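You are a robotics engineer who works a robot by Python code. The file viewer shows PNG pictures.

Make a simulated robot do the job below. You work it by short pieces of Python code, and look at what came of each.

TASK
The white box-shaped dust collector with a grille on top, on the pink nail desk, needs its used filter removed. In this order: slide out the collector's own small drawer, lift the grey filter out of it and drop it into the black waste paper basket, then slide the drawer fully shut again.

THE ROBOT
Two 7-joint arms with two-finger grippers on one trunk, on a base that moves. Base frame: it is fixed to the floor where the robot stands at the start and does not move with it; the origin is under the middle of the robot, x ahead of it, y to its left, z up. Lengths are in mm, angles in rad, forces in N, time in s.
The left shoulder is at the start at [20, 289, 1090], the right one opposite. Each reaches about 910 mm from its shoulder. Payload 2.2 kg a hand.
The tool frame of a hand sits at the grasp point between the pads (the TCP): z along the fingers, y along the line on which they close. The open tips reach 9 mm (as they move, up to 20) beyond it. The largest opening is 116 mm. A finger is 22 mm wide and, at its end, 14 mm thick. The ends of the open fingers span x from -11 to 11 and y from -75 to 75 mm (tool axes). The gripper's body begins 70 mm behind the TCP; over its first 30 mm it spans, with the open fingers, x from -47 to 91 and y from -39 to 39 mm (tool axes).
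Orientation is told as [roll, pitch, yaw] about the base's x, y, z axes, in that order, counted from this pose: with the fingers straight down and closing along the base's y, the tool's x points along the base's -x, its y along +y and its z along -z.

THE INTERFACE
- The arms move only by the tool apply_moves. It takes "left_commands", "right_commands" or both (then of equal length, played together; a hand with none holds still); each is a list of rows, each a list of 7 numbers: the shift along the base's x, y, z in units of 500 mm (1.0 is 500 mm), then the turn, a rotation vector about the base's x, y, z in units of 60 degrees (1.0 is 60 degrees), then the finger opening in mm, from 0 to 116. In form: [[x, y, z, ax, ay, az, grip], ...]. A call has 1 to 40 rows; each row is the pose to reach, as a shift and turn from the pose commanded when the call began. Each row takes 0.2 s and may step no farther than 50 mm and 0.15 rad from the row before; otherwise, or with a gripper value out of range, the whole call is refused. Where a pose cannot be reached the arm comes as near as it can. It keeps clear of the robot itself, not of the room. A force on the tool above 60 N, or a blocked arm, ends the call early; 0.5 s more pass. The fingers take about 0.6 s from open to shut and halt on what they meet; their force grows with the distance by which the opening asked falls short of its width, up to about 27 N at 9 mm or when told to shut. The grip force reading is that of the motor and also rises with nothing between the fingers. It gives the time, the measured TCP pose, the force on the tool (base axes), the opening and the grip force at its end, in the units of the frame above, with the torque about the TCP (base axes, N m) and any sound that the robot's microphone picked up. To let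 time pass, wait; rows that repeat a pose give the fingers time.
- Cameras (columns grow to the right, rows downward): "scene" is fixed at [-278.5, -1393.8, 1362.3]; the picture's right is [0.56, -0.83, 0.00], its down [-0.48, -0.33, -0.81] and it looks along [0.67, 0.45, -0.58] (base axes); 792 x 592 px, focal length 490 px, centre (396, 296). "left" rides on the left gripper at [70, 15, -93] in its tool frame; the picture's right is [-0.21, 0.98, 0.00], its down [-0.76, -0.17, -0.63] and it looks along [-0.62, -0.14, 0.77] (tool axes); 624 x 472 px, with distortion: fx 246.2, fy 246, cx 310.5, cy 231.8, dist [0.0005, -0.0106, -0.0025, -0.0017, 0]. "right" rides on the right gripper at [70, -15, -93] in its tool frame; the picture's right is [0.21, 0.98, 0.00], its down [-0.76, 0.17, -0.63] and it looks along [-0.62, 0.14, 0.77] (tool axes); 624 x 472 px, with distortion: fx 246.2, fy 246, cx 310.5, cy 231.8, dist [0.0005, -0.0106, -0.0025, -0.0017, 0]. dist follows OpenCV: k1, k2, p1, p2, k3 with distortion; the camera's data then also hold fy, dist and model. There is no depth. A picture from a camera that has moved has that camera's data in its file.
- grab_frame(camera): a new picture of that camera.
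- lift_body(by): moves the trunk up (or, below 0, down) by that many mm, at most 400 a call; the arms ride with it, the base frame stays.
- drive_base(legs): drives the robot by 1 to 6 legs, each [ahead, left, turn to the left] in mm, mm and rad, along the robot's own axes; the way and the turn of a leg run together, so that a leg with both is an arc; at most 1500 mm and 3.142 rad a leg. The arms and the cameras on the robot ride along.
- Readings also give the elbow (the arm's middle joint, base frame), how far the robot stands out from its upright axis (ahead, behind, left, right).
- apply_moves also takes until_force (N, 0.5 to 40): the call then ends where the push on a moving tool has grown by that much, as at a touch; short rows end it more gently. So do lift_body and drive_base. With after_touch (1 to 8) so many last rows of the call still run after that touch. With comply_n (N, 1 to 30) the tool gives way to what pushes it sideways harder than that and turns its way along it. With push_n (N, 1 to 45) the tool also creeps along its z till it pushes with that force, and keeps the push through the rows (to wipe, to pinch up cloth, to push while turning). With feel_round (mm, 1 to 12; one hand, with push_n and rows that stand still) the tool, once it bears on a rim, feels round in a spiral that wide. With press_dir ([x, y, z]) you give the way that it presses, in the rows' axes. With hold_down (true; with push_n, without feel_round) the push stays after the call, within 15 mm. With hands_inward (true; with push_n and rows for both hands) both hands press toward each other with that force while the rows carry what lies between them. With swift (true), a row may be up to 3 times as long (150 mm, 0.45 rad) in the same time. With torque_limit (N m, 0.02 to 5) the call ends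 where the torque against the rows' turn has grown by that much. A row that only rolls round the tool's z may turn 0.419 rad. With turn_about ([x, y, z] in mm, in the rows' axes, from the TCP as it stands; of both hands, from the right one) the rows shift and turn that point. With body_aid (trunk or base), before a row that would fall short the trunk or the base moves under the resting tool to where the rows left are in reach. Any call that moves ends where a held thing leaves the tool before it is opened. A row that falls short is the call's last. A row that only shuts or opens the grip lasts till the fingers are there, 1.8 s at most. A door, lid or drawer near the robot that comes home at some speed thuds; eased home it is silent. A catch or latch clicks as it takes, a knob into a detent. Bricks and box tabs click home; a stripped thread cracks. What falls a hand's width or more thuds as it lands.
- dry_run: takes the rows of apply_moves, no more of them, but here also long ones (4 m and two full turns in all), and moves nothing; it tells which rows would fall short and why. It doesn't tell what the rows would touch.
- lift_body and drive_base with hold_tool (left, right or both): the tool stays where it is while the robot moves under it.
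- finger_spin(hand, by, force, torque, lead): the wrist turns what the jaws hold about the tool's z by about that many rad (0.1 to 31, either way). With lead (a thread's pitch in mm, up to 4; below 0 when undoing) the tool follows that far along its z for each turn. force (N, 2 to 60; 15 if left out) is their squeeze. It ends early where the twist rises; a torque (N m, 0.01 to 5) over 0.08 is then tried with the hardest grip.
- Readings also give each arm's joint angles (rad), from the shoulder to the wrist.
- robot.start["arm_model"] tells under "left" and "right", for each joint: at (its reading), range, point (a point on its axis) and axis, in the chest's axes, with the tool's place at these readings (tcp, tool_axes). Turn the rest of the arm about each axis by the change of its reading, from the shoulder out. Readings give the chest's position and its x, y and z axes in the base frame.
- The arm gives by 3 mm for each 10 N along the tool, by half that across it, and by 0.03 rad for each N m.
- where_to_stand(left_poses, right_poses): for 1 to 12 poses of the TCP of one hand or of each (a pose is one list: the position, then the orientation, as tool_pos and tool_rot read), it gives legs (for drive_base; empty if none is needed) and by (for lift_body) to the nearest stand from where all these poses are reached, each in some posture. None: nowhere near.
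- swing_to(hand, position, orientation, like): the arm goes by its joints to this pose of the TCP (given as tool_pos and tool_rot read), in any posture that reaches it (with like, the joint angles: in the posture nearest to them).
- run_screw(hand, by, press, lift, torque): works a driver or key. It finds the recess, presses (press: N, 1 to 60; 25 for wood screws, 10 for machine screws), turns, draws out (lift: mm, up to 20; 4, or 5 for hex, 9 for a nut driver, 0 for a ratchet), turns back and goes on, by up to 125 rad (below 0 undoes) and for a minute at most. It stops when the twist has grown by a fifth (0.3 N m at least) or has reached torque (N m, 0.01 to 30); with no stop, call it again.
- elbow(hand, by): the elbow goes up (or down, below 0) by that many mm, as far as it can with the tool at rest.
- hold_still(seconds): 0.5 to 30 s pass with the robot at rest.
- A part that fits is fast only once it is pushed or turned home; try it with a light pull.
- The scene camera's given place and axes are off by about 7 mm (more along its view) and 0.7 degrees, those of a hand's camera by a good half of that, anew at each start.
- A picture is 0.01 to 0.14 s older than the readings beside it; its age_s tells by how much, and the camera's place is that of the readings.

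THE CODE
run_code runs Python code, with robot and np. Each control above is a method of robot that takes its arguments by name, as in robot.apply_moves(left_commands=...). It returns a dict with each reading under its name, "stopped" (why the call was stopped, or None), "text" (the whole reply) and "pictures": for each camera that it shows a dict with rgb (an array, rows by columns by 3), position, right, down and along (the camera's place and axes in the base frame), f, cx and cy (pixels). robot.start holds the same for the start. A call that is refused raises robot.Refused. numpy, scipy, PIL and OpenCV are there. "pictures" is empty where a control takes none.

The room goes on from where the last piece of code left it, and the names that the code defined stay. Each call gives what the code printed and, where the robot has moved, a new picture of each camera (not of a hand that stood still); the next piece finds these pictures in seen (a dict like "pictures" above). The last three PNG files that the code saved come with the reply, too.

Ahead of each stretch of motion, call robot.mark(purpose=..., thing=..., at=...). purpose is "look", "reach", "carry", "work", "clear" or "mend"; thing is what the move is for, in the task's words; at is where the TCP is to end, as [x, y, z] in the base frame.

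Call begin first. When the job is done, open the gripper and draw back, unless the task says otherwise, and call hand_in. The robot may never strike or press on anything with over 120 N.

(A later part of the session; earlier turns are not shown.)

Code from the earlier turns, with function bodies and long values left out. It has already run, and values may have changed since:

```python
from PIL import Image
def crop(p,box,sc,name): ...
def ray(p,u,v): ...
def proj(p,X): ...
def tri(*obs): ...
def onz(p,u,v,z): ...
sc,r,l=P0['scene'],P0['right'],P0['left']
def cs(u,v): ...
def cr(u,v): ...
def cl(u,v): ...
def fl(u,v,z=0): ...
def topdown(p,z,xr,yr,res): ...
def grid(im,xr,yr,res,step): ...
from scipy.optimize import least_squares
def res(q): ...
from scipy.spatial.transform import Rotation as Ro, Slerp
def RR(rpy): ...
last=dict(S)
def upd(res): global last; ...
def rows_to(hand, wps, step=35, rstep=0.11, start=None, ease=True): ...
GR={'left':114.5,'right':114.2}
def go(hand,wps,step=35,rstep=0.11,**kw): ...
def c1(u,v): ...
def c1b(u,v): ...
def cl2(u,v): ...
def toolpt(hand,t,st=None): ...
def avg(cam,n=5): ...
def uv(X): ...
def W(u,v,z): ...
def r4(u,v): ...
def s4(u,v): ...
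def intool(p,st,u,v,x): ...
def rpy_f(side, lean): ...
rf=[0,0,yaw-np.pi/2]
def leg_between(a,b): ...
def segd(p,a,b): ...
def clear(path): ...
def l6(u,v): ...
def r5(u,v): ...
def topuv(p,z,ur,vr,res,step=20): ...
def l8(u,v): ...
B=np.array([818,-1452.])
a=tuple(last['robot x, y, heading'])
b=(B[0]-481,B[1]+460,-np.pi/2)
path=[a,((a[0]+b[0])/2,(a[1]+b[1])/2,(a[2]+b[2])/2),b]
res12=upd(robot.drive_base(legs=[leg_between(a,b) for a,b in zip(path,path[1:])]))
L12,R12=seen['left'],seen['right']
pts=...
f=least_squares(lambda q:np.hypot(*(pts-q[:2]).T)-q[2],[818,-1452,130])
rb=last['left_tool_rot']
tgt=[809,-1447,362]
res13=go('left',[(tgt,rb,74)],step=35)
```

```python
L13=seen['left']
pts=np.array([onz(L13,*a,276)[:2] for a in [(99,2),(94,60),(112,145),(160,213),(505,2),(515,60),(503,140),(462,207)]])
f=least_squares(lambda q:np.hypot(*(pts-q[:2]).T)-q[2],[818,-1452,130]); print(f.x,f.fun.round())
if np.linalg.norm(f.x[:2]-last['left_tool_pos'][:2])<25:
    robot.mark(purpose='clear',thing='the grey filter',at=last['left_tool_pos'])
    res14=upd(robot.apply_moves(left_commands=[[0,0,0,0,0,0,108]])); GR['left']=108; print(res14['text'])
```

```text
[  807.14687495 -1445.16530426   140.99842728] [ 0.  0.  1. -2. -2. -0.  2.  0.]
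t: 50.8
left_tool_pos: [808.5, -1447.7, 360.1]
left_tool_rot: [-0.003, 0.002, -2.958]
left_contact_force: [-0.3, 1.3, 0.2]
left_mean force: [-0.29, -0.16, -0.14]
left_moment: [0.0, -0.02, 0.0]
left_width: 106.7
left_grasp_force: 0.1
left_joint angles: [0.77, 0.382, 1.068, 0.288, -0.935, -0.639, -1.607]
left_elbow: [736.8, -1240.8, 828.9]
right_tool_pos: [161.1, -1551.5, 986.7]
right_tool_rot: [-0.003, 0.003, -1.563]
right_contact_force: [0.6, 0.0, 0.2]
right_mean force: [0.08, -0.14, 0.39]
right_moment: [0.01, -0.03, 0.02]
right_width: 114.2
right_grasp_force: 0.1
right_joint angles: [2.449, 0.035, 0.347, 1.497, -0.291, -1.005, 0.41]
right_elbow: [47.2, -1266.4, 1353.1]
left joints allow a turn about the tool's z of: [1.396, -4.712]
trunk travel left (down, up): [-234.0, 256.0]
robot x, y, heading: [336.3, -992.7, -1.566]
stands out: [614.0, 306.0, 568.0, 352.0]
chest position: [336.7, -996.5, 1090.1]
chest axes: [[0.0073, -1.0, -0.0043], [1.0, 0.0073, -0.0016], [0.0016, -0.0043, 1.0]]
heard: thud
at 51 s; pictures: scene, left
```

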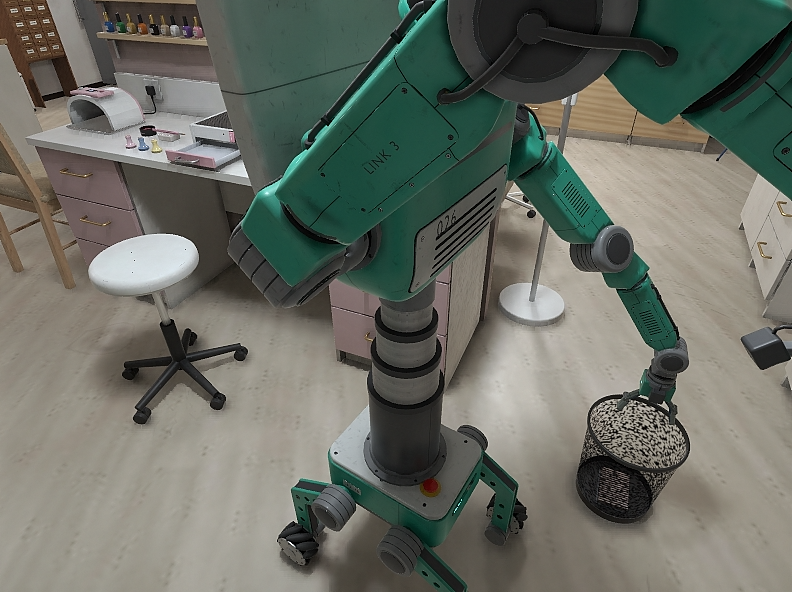

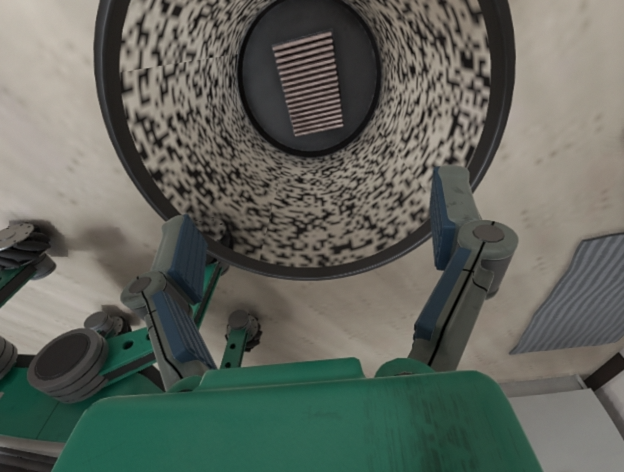

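```python
a=tuple(last['robot x, y, heading']); b=(255,-535,0.12)
rel=Ro.from_euler('z',-b[2]).apply(W(-208,2,0)-[b[0],b[1],0])
up=Ro.from_euler('z',a[2]).apply(rel)+[a[0],a[1],940]
ru=[0,0,rf[2]-b[2]+a[2]]
path=[a,((a[0]+b[0])/2-15,(a[1]+b[1])/2,(a[2]+b[2])/2),b]
clear(path); print(rel,up)
d=robot.dry_run(left_commands=rows_to('left',[(up,ru,0)])); print(d['text'])
if 'every row' in d['text']:
    robot.mark(purpose='clear',thing='the black waste paper basket',at=up.tolist())
    res15=go('left',[(up,ru,0)],step=35)
    if res15['stopped'] is None and last['left_tool_pos'][2]>925:
        robot.mark(purpose='reach',thing="the dust collector's drawer",at=W(-208,2,940).tolist())
        res15=upd(robot.drive_base(legs=[leg_between(a,b) for a,b in zip(path,path[1:])])); print(res15['text'])
```

```text
[-238.38   45.29    0.84] stool 257 cabinet handles 339 desk 149
[-95.25 217.29   0.84] stool 100 cabinet handles 340 desk 120
[420.67658155 568.15127658   0.        ] [  906.46243612 -1410.64671404   940.        ]
every row is in reach
t: 54.7
left_tool_pos: [906.2, -1408.6, 942.0]
left_tool_rot: [0.009, 0.001, -3.087]
left_contact_force: [0.2, -0.2, 0.2]
left_moment: [-0.03, 0.01, 0.01]
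left_width: 0.0
left_grasp_force: 21.5
left_joint angles: [2.503, 1.4, 0.702, 1.791, -1.431, -1.585, -1.197]
left_elbow: [981.1, -1075.7, 1141.3]
right_tool_pos: [161.0, -1551.5, 986.7]
right_tool_rot: [-0.003, 0.003, -1.563]
right_contact_force: [0.6, -0.4, 0.4]
right_moment: [-0.01, 0.03, -0.01]
right_width: 114.2
right_grasp_force: 0.0
right_joint angles: [2.447, 0.038, 0.346, 1.496, -0.293, -1.007, 0.407]
right_elbow: [44.9, -1268.8, 1349.6]
left joints allow a turn about the tool's z of: [1.745, -4.189]
trunk travel left (down, up): [-234.0, 256.0]
robot x, y, heading: [336.2, -992.7, -1.566]
stands out: [614.0, 306.0, 716.0, 352.0]
chest position: [338.9, -995.7, 1090.5]
chest axes: [[0.0073, -1.0, -0.0037], [1.0, 0.0073, -0.0029], [0.003, -0.0036, 1.0]]
t: 60.1
left_tool_pos: [591.6, 90.8, 943.5]
left_tool_rot: [0.002, 0.003, -1.388]
left_contact_force: [0.1, -0.1, 1.2]
left_moment: [-0.02, -0.03, -0.01]
left_width: 0.0
left_grasp_force: 22.1
left_joint angles: [2.503, 1.396, 0.7, 1.787, -1.429, -1.587, -1.197]
left_elbow: [250.3, 117.3, 1143.0]
right_tool_pos: [829.9, -630.2, 986.3]
right_tool_rot: [-0.001, 0.0, 0.138]
right_contact_force: [0.0, 0.0, -1.0]
right_moment: [-0.04, 0.02, 0.02]
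right_width: 114.2
right_grasp_force: 0.0
right_joint angles: [2.447, 0.038, 0.346, 1.496, -0.293, -1.007, 0.407]
right_elbow: [562.8, -785.1, 1349.9]
trunk travel left (down, up): [-233.0, 257.0]
robot x, y, heading: [250.0, -532.1, 0.139]
stands out: [614.0, 313.0, 716.0, 352.0]
chest position: [255.5, -528.0, 1088.0]
chest axes: [[0.9905, 0.1374, -0.0038], [-0.1374, 0.9905, -0.0031], [0.0033, 0.0035, 1.0]]
at 60 s; pictures: scene, right, left
```

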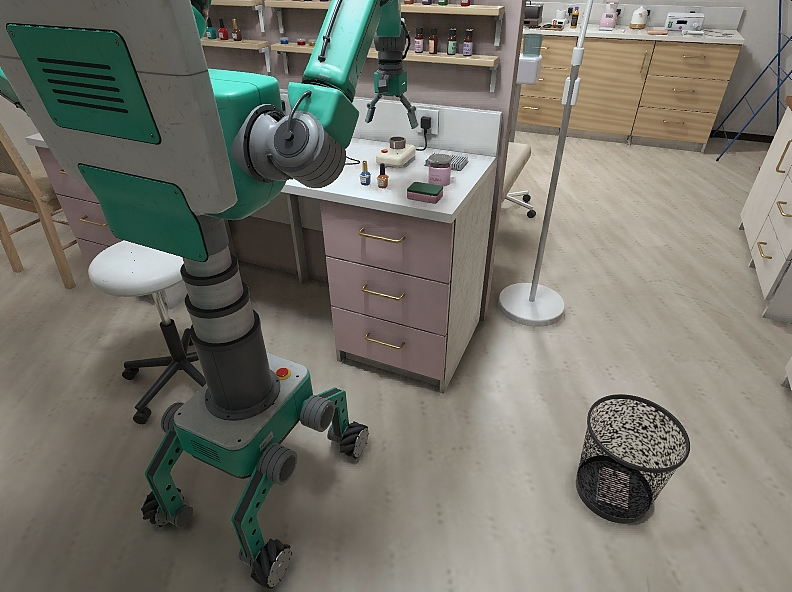

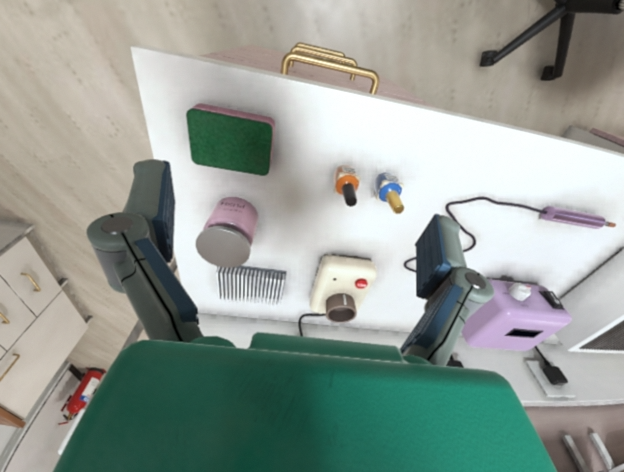

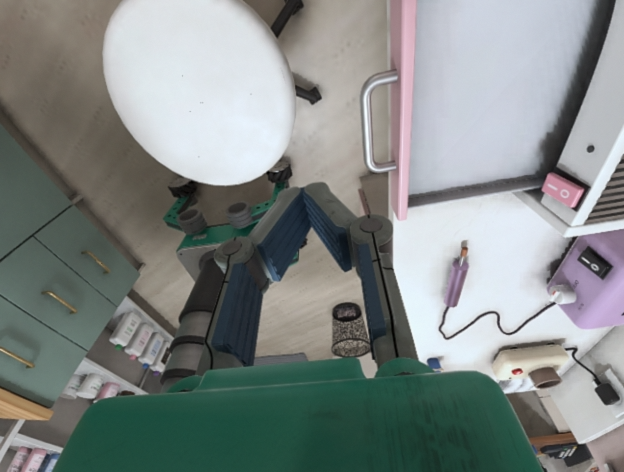

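```python
L15=seen['left']
crop(L15,(190,160,420,380),4,'a.png')
for a_ in [(302,189),(322,184),(345,207),(371,224),(392,228),(285,191),(231,247),(213,253),(410,355),(180,375)]:
    print(a_,intool(L15,last,*a_,11))
print('bar',[uv(onz(L15,*a_,793)) for a_ in [(366,100),(368,150),(395,76),(394,166)]])
rows=rows_to('left',[(W(-215,2,800),rf,0),(W(-40,2,800),rf,0)])
print(robot.dry_run(left_commands=rows)['text'])
```

```text
(302, 189) [11.  -1.8 15.7]
(322, 184) [11.   8.4 16.7]
(345, 207) [11.  17.2 -6.7]
(371, 224) [ 11.   25.3 -20.7]
(392, 228) [ 11.   31.9 -24.8]
(285, 191) [ 11.  -10.7  17. ]
(231, 247) [ 11.  -30.2 -20.2]
(213, 253) [ 11.  -37.4 -22.1]
(410, 355) [ 11.   24.9 -68.3]
(180, 375) [ 11.  -31.5 -67.7]
bar [array([-165. ,   28.9,  793. ]), array([-165.8,  -16.9,  793. ]), array([-139.8,   42.4,  793. ]), array([-140. ,  -39.6,  793. ])]
every row is in reach
at 60 s; pictures: scene, a.png
```

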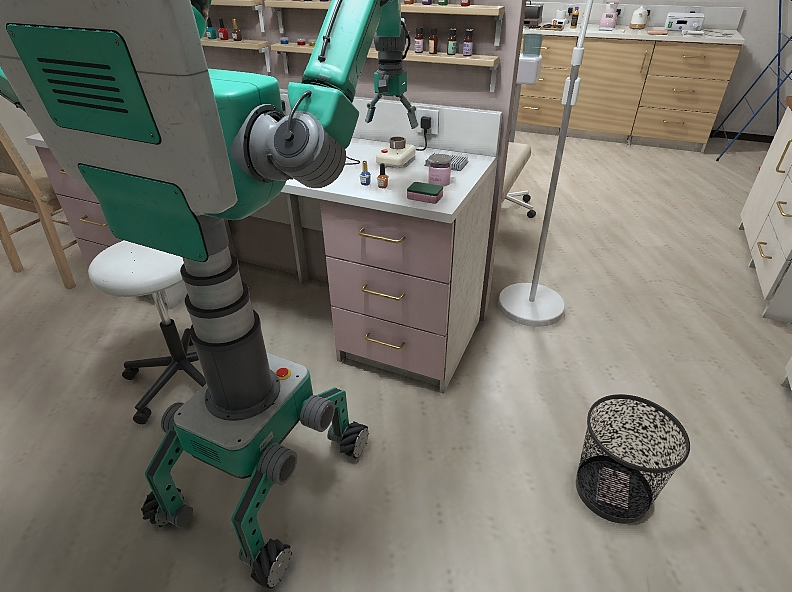

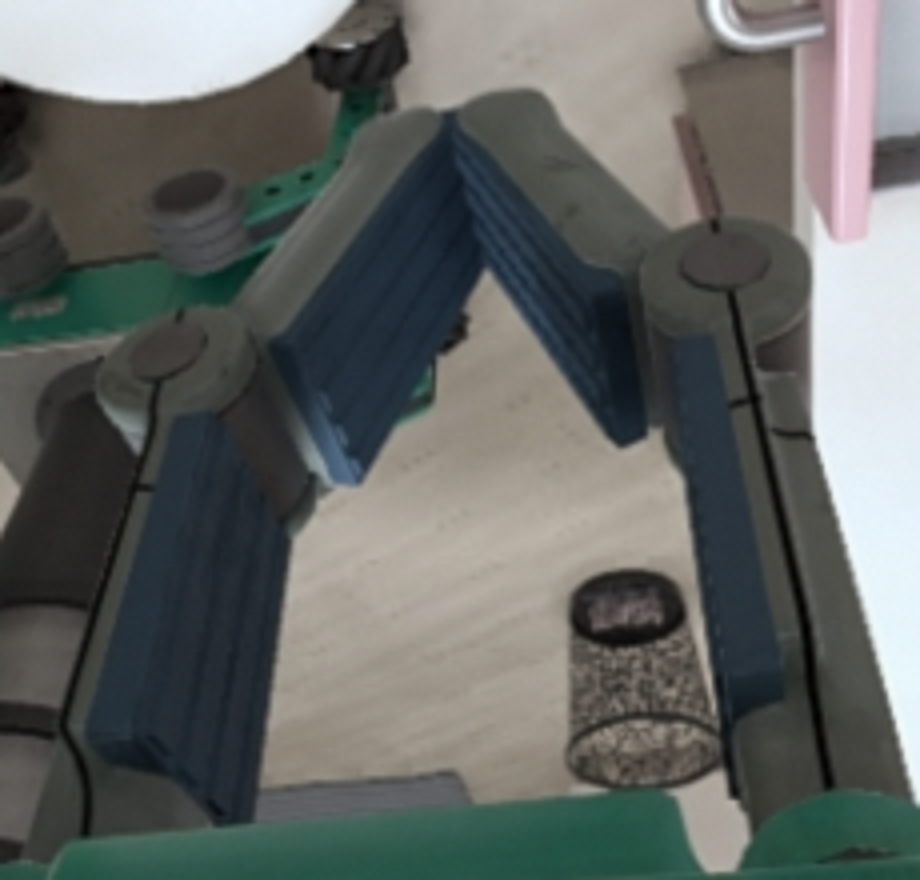

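```python
tgt=W(-198,2,797)
robot.mark(purpose='reach',thing="the dust collector's drawer handle",at=tgt.tolist())
res16=go('left',[(tgt,rf,0)],step=25)
print(uv(last['left_tool_pos']))
if res16['stopped'] is None:
    robot.mark(purpose='work',thing="the dust collector's drawer",at=W(-43,2,797).tolist())
    rows=rows_to('left',[(W(-60,2,797),rf,0)]+[(W(u,2,797),rf,0) for u in range(-57,-32,3)],step=10)
    res16=upd(robot.apply_moves(left_commands=rows,until_force=10)); print(res16['text'])
    print(uv(last['left_tool_pos']))
```

```text
t: 61.9
left_tool_pos: [612.9, 81.9, 795.1]
left_tool_rot: [0.006, -0.003, -1.404]
left_contact_force: [0.0, 0.7, 0.1]
left_moment: [0.02, 0.01, -0.04]
left_width: 0.0
left_grasp_force: 21.7
left_joint angles: [2.189, 1.264, 0.567, 1.728, -1.45, -1.136, -1.192]
left_elbow: [302.8, 116.0, 1142.5]
right_tool_pos: [829.6, -630.6, 986.5]
right_tool_rot: [-0.001, 0.0, 0.138]
right_contact_force: [0.5, -0.6, -0.7]
right_moment: [0.01, -0.01, 0.02]
right_width: 114.2
right_grasp_force: 0.0
right_joint angles: [2.449, 0.038, 0.346, 1.497, -0.293, -1.005, 0.407]
right_elbow: [562.8, -785.1, 1349.9]
left joints allow a turn about the tool's z of: [1.745, -4.189]
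trunk travel left (down, up): [-233.0, 257.0]
robot x, y, heading: [250.1, -532.3, 0.139]
stands out: [614.0, 313.0, 707.0, 352.0]
chest position: [255.5, -528.3, 1088.1]
chest axes: [[0.9905, 0.1372, -0.0036], [-0.1372, 0.9905, -0.003], [0.0032, 0.0034, 1.0]]
[-199.4    3.   795.1]
t: 69.3
left_tool_pos: [762.2, 103.9, 798.8]
left_tool_rot: [-0.004, -0.001, -1.398]
left_contact_force: [-4.6, 0.9, 1.3]
left_moment: [0.0, -0.02, 0.05]
left_width: 0.0
left_grasp_force: 21.6
left_joint angles: [1.826, 0.84, 0.771, 1.063, -1.093, -1.148, -1.487]
left_elbow: [450.2, 44.6, 1134.8]
right_tool_pos: [829.3, -630.0, 987.6]
right_tool_rot: [-0.001, 0.0, 0.138]
right_contact_force: [0.4, 0.5, 0.0]
right_moment: [0.01, -0.01, 0.02]
right_width: 114.2
right_grasp_force: 0.1
right_joint angles: [2.447, 0.037, 0.346, 1.499, -0.293, -1.004, 0.408]
right_elbow: [563.7, -779.7, 1356.0]
left joints allow a turn about the tool's z of: [1.571, -5.236]
trunk travel left (down, up): [-234.0, 256.0]
robot x, y, heading: [250.0, -532.3, 0.139]
stands out: [636.0, 312.0, 657.0, 352.0]
chest position: [255.9, -527.7, 1089.7]
chest axes: [[0.9906, 0.137, -0.0039], [-0.137, 0.9906, -0.0022], [0.0035, 0.0027, 1.0]]
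heard: thud
stopped in row 20 (left hand): the force on the tool changed by as much as was asked; the commanded pose now lies on the row's line, as far along as the tool got
[-4.860e+01 -4.000e-01  7.988e+02]
at 69 s; pictures: scene, left
```

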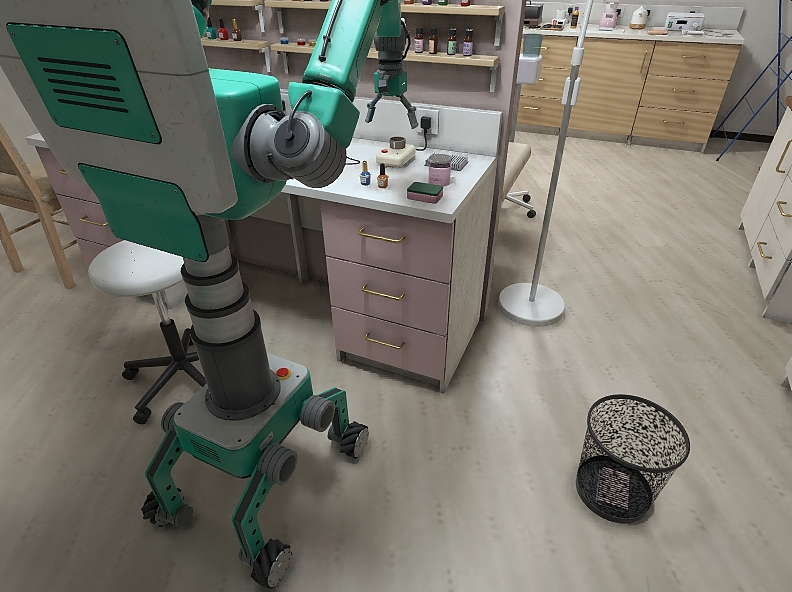

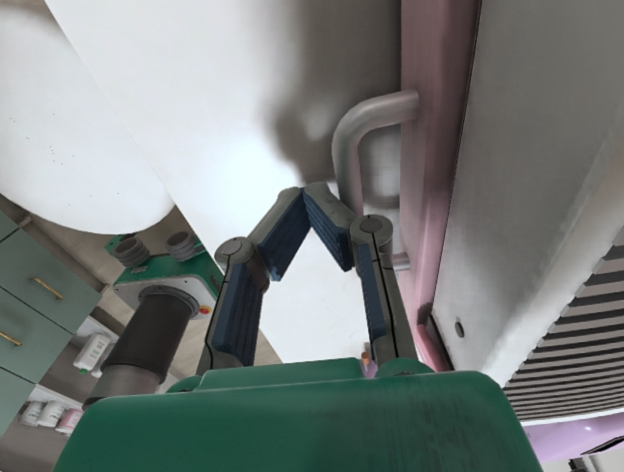

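```python
L16=seen['left']
print('post base',uv(onz(L16,418,104,793)),uv(onz(L16,410,261,793)),'bar',uv(onz(L16,347,170,793)))
print('housing edge',uv(onz(L16,476,40,808)),uv(onz(L16,440,260,808)),'led',uv(onz(L16,460,329,837)),uv(onz(L15,591,149,837)),uv(onz(*l6(793,730),837)))
print('front top edge',uv(onz(L16,451,40,806)),uv(onz(L16,425,250,806)))
crop(L16,(320,0,540,380),2.5,'a.png')
```

```text
post base [  2.1  41.8 793. ] [  2.4 -40.8 793. ] bar [-26.   21.8 793. ]
housing edge [ 11.4  59.  808. ] [ 11.3 -26.2 808. ] led [  9.6 -37.6 837. ] [ 13.1 -34.8 837. ] [ 10.1 -35.  837. ]
front top edge [  5.7  60.1 806. ] [  4.6 -19.9 806. ]
at 69 s; pictures: a.png
```

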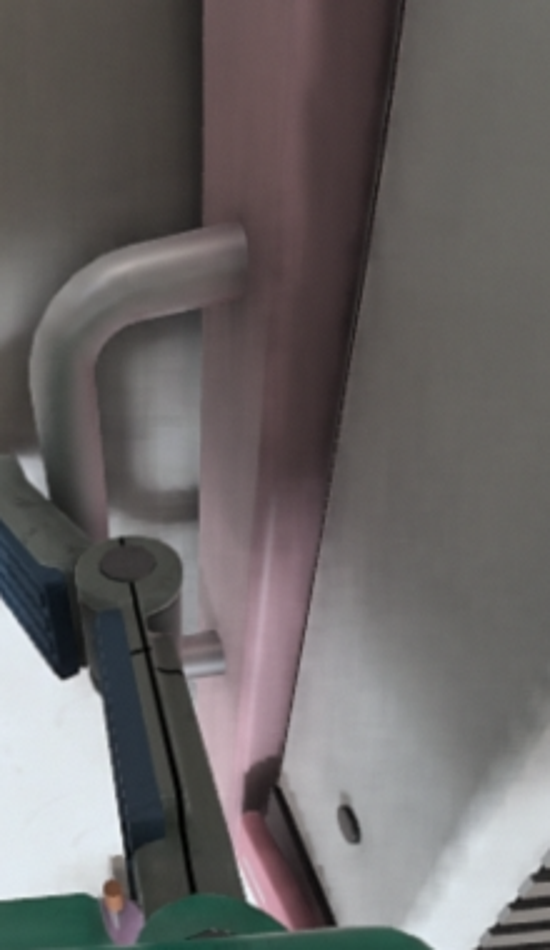

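```python
tgt=W(-200,-10,950)
robot.mark(purpose='clear',thing="the dust collector's drawer",at=tgt.tolist())
res17=go('left',[(W(-70,0,806),rf,0),(tgt,rf,114)],step=25)
L17=robot.grab_frame(camera='left')['pictures']['left']
crop(L17,(440,0,624,300),4,'a.png')
SC17=robot.grab_frame(camera='scene')['pictures']['scene']
Image.fromarray(np.hstack([sc['rgb'][220:440,70:270],res14['pictures']['scene']['rgb'][220:440,70:270] if 'scene' in res14['pictures'] else SC17['rgb'][220:440,70:270],SC17['rgb'][220:440,70:270]])).resize((1200,440)).save('b.png')
```

```text
t: 71.6
left_tool_pos: [614.4, 70.5, 947.7]
left_tool_rot: [0.008, 0.002, -1.4]
left_contact_force: [0.3, -0.2, -0.8]
left_moment: [0.02, 0.03, 0.02]
left_width: 112.8
left_grasp_force: 0.0
left_joint angles: [2.527, 1.278, 0.614, 1.768, -1.349, -1.494, -1.176]
left_elbow: [275.9, 111.6, 1178.4]
right_tool_pos: [829.7, -629.9, 987.5]
right_tool_rot: [-0.001, 0.0, 0.138]
right_contact_force: [0.1, -0.8, -0.3]
right_moment: [0.0, -0.01, 0.0]
right_width: 114.2
right_grasp_force: 0.0
right_joint angles: [2.447, 0.038, 0.346, 1.496, -0.293, -1.007, 0.407]
right_elbow: [561.4, -781.1, 1352.3]
left joints allow a turn about the tool's z of: [1.745, -4.189]
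trunk travel left (down, up): [-234.0, 256.0]
robot x, y, heading: [250.0, -532.4, 0.139]
stands out: [614.0, 313.0, 709.0, 352.0]
chest position: [255.1, -528.4, 1088.7]
chest axes: [[0.9906, 0.137, -0.0038], [-0.137, 0.9906, -0.0029], [0.0033, 0.0034, 1.0]]
at 72 s; pictures: scene, left, a.png, b.png
```

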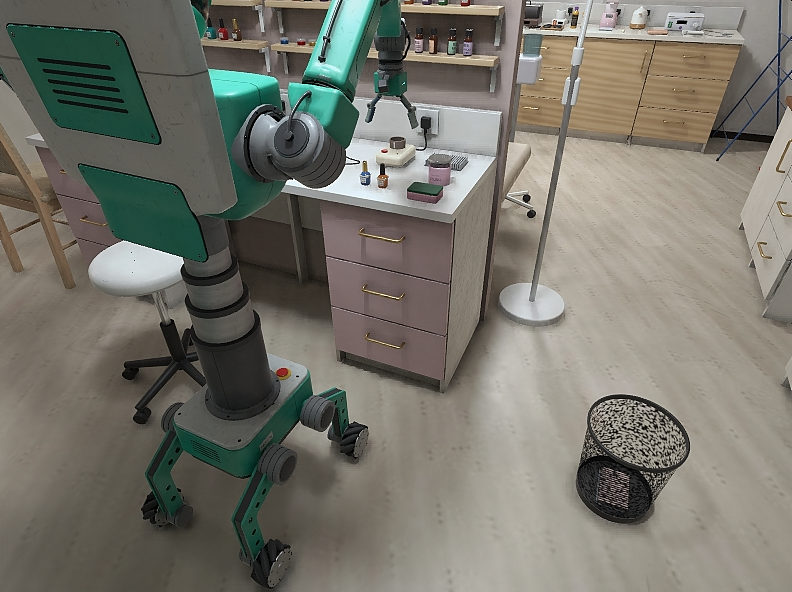

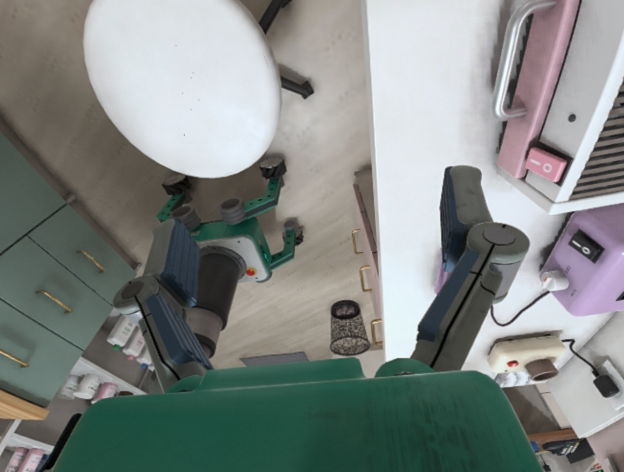

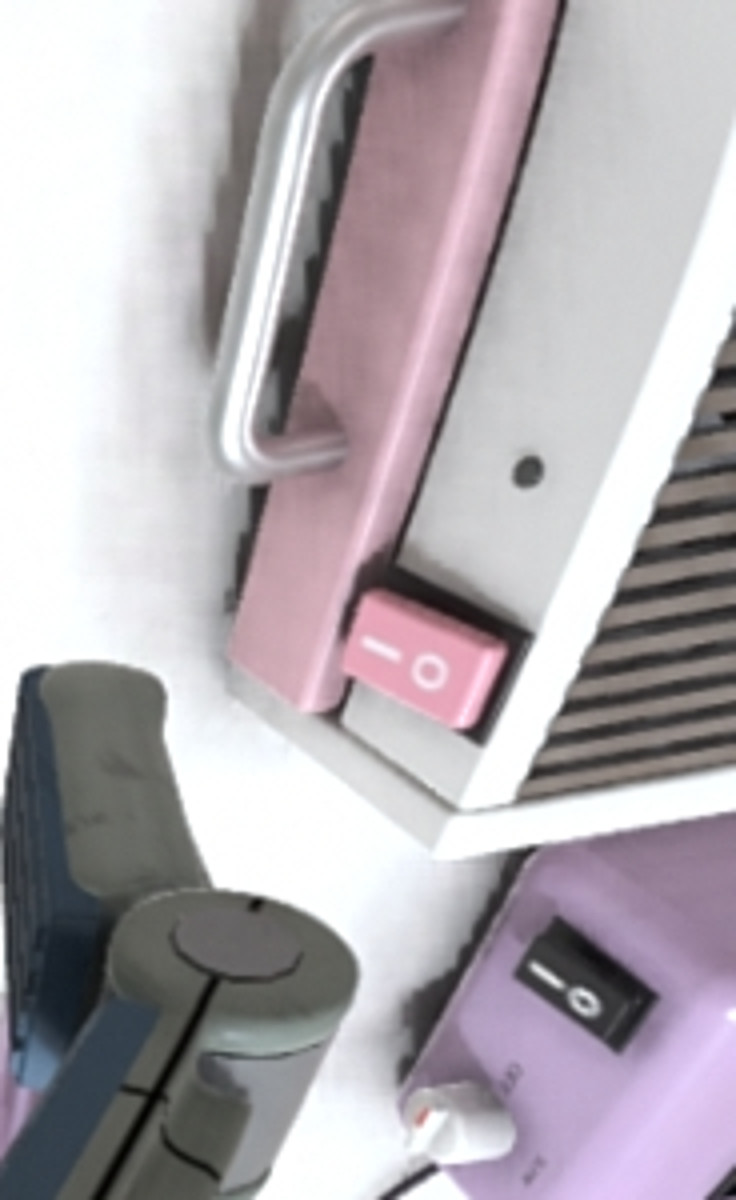

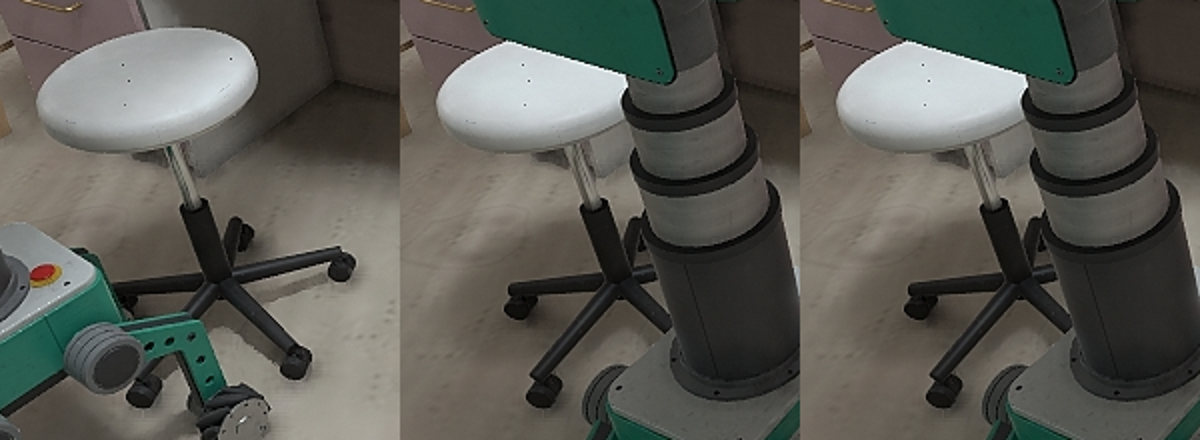

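Request:
hand_in()

```text
Handed in.
```

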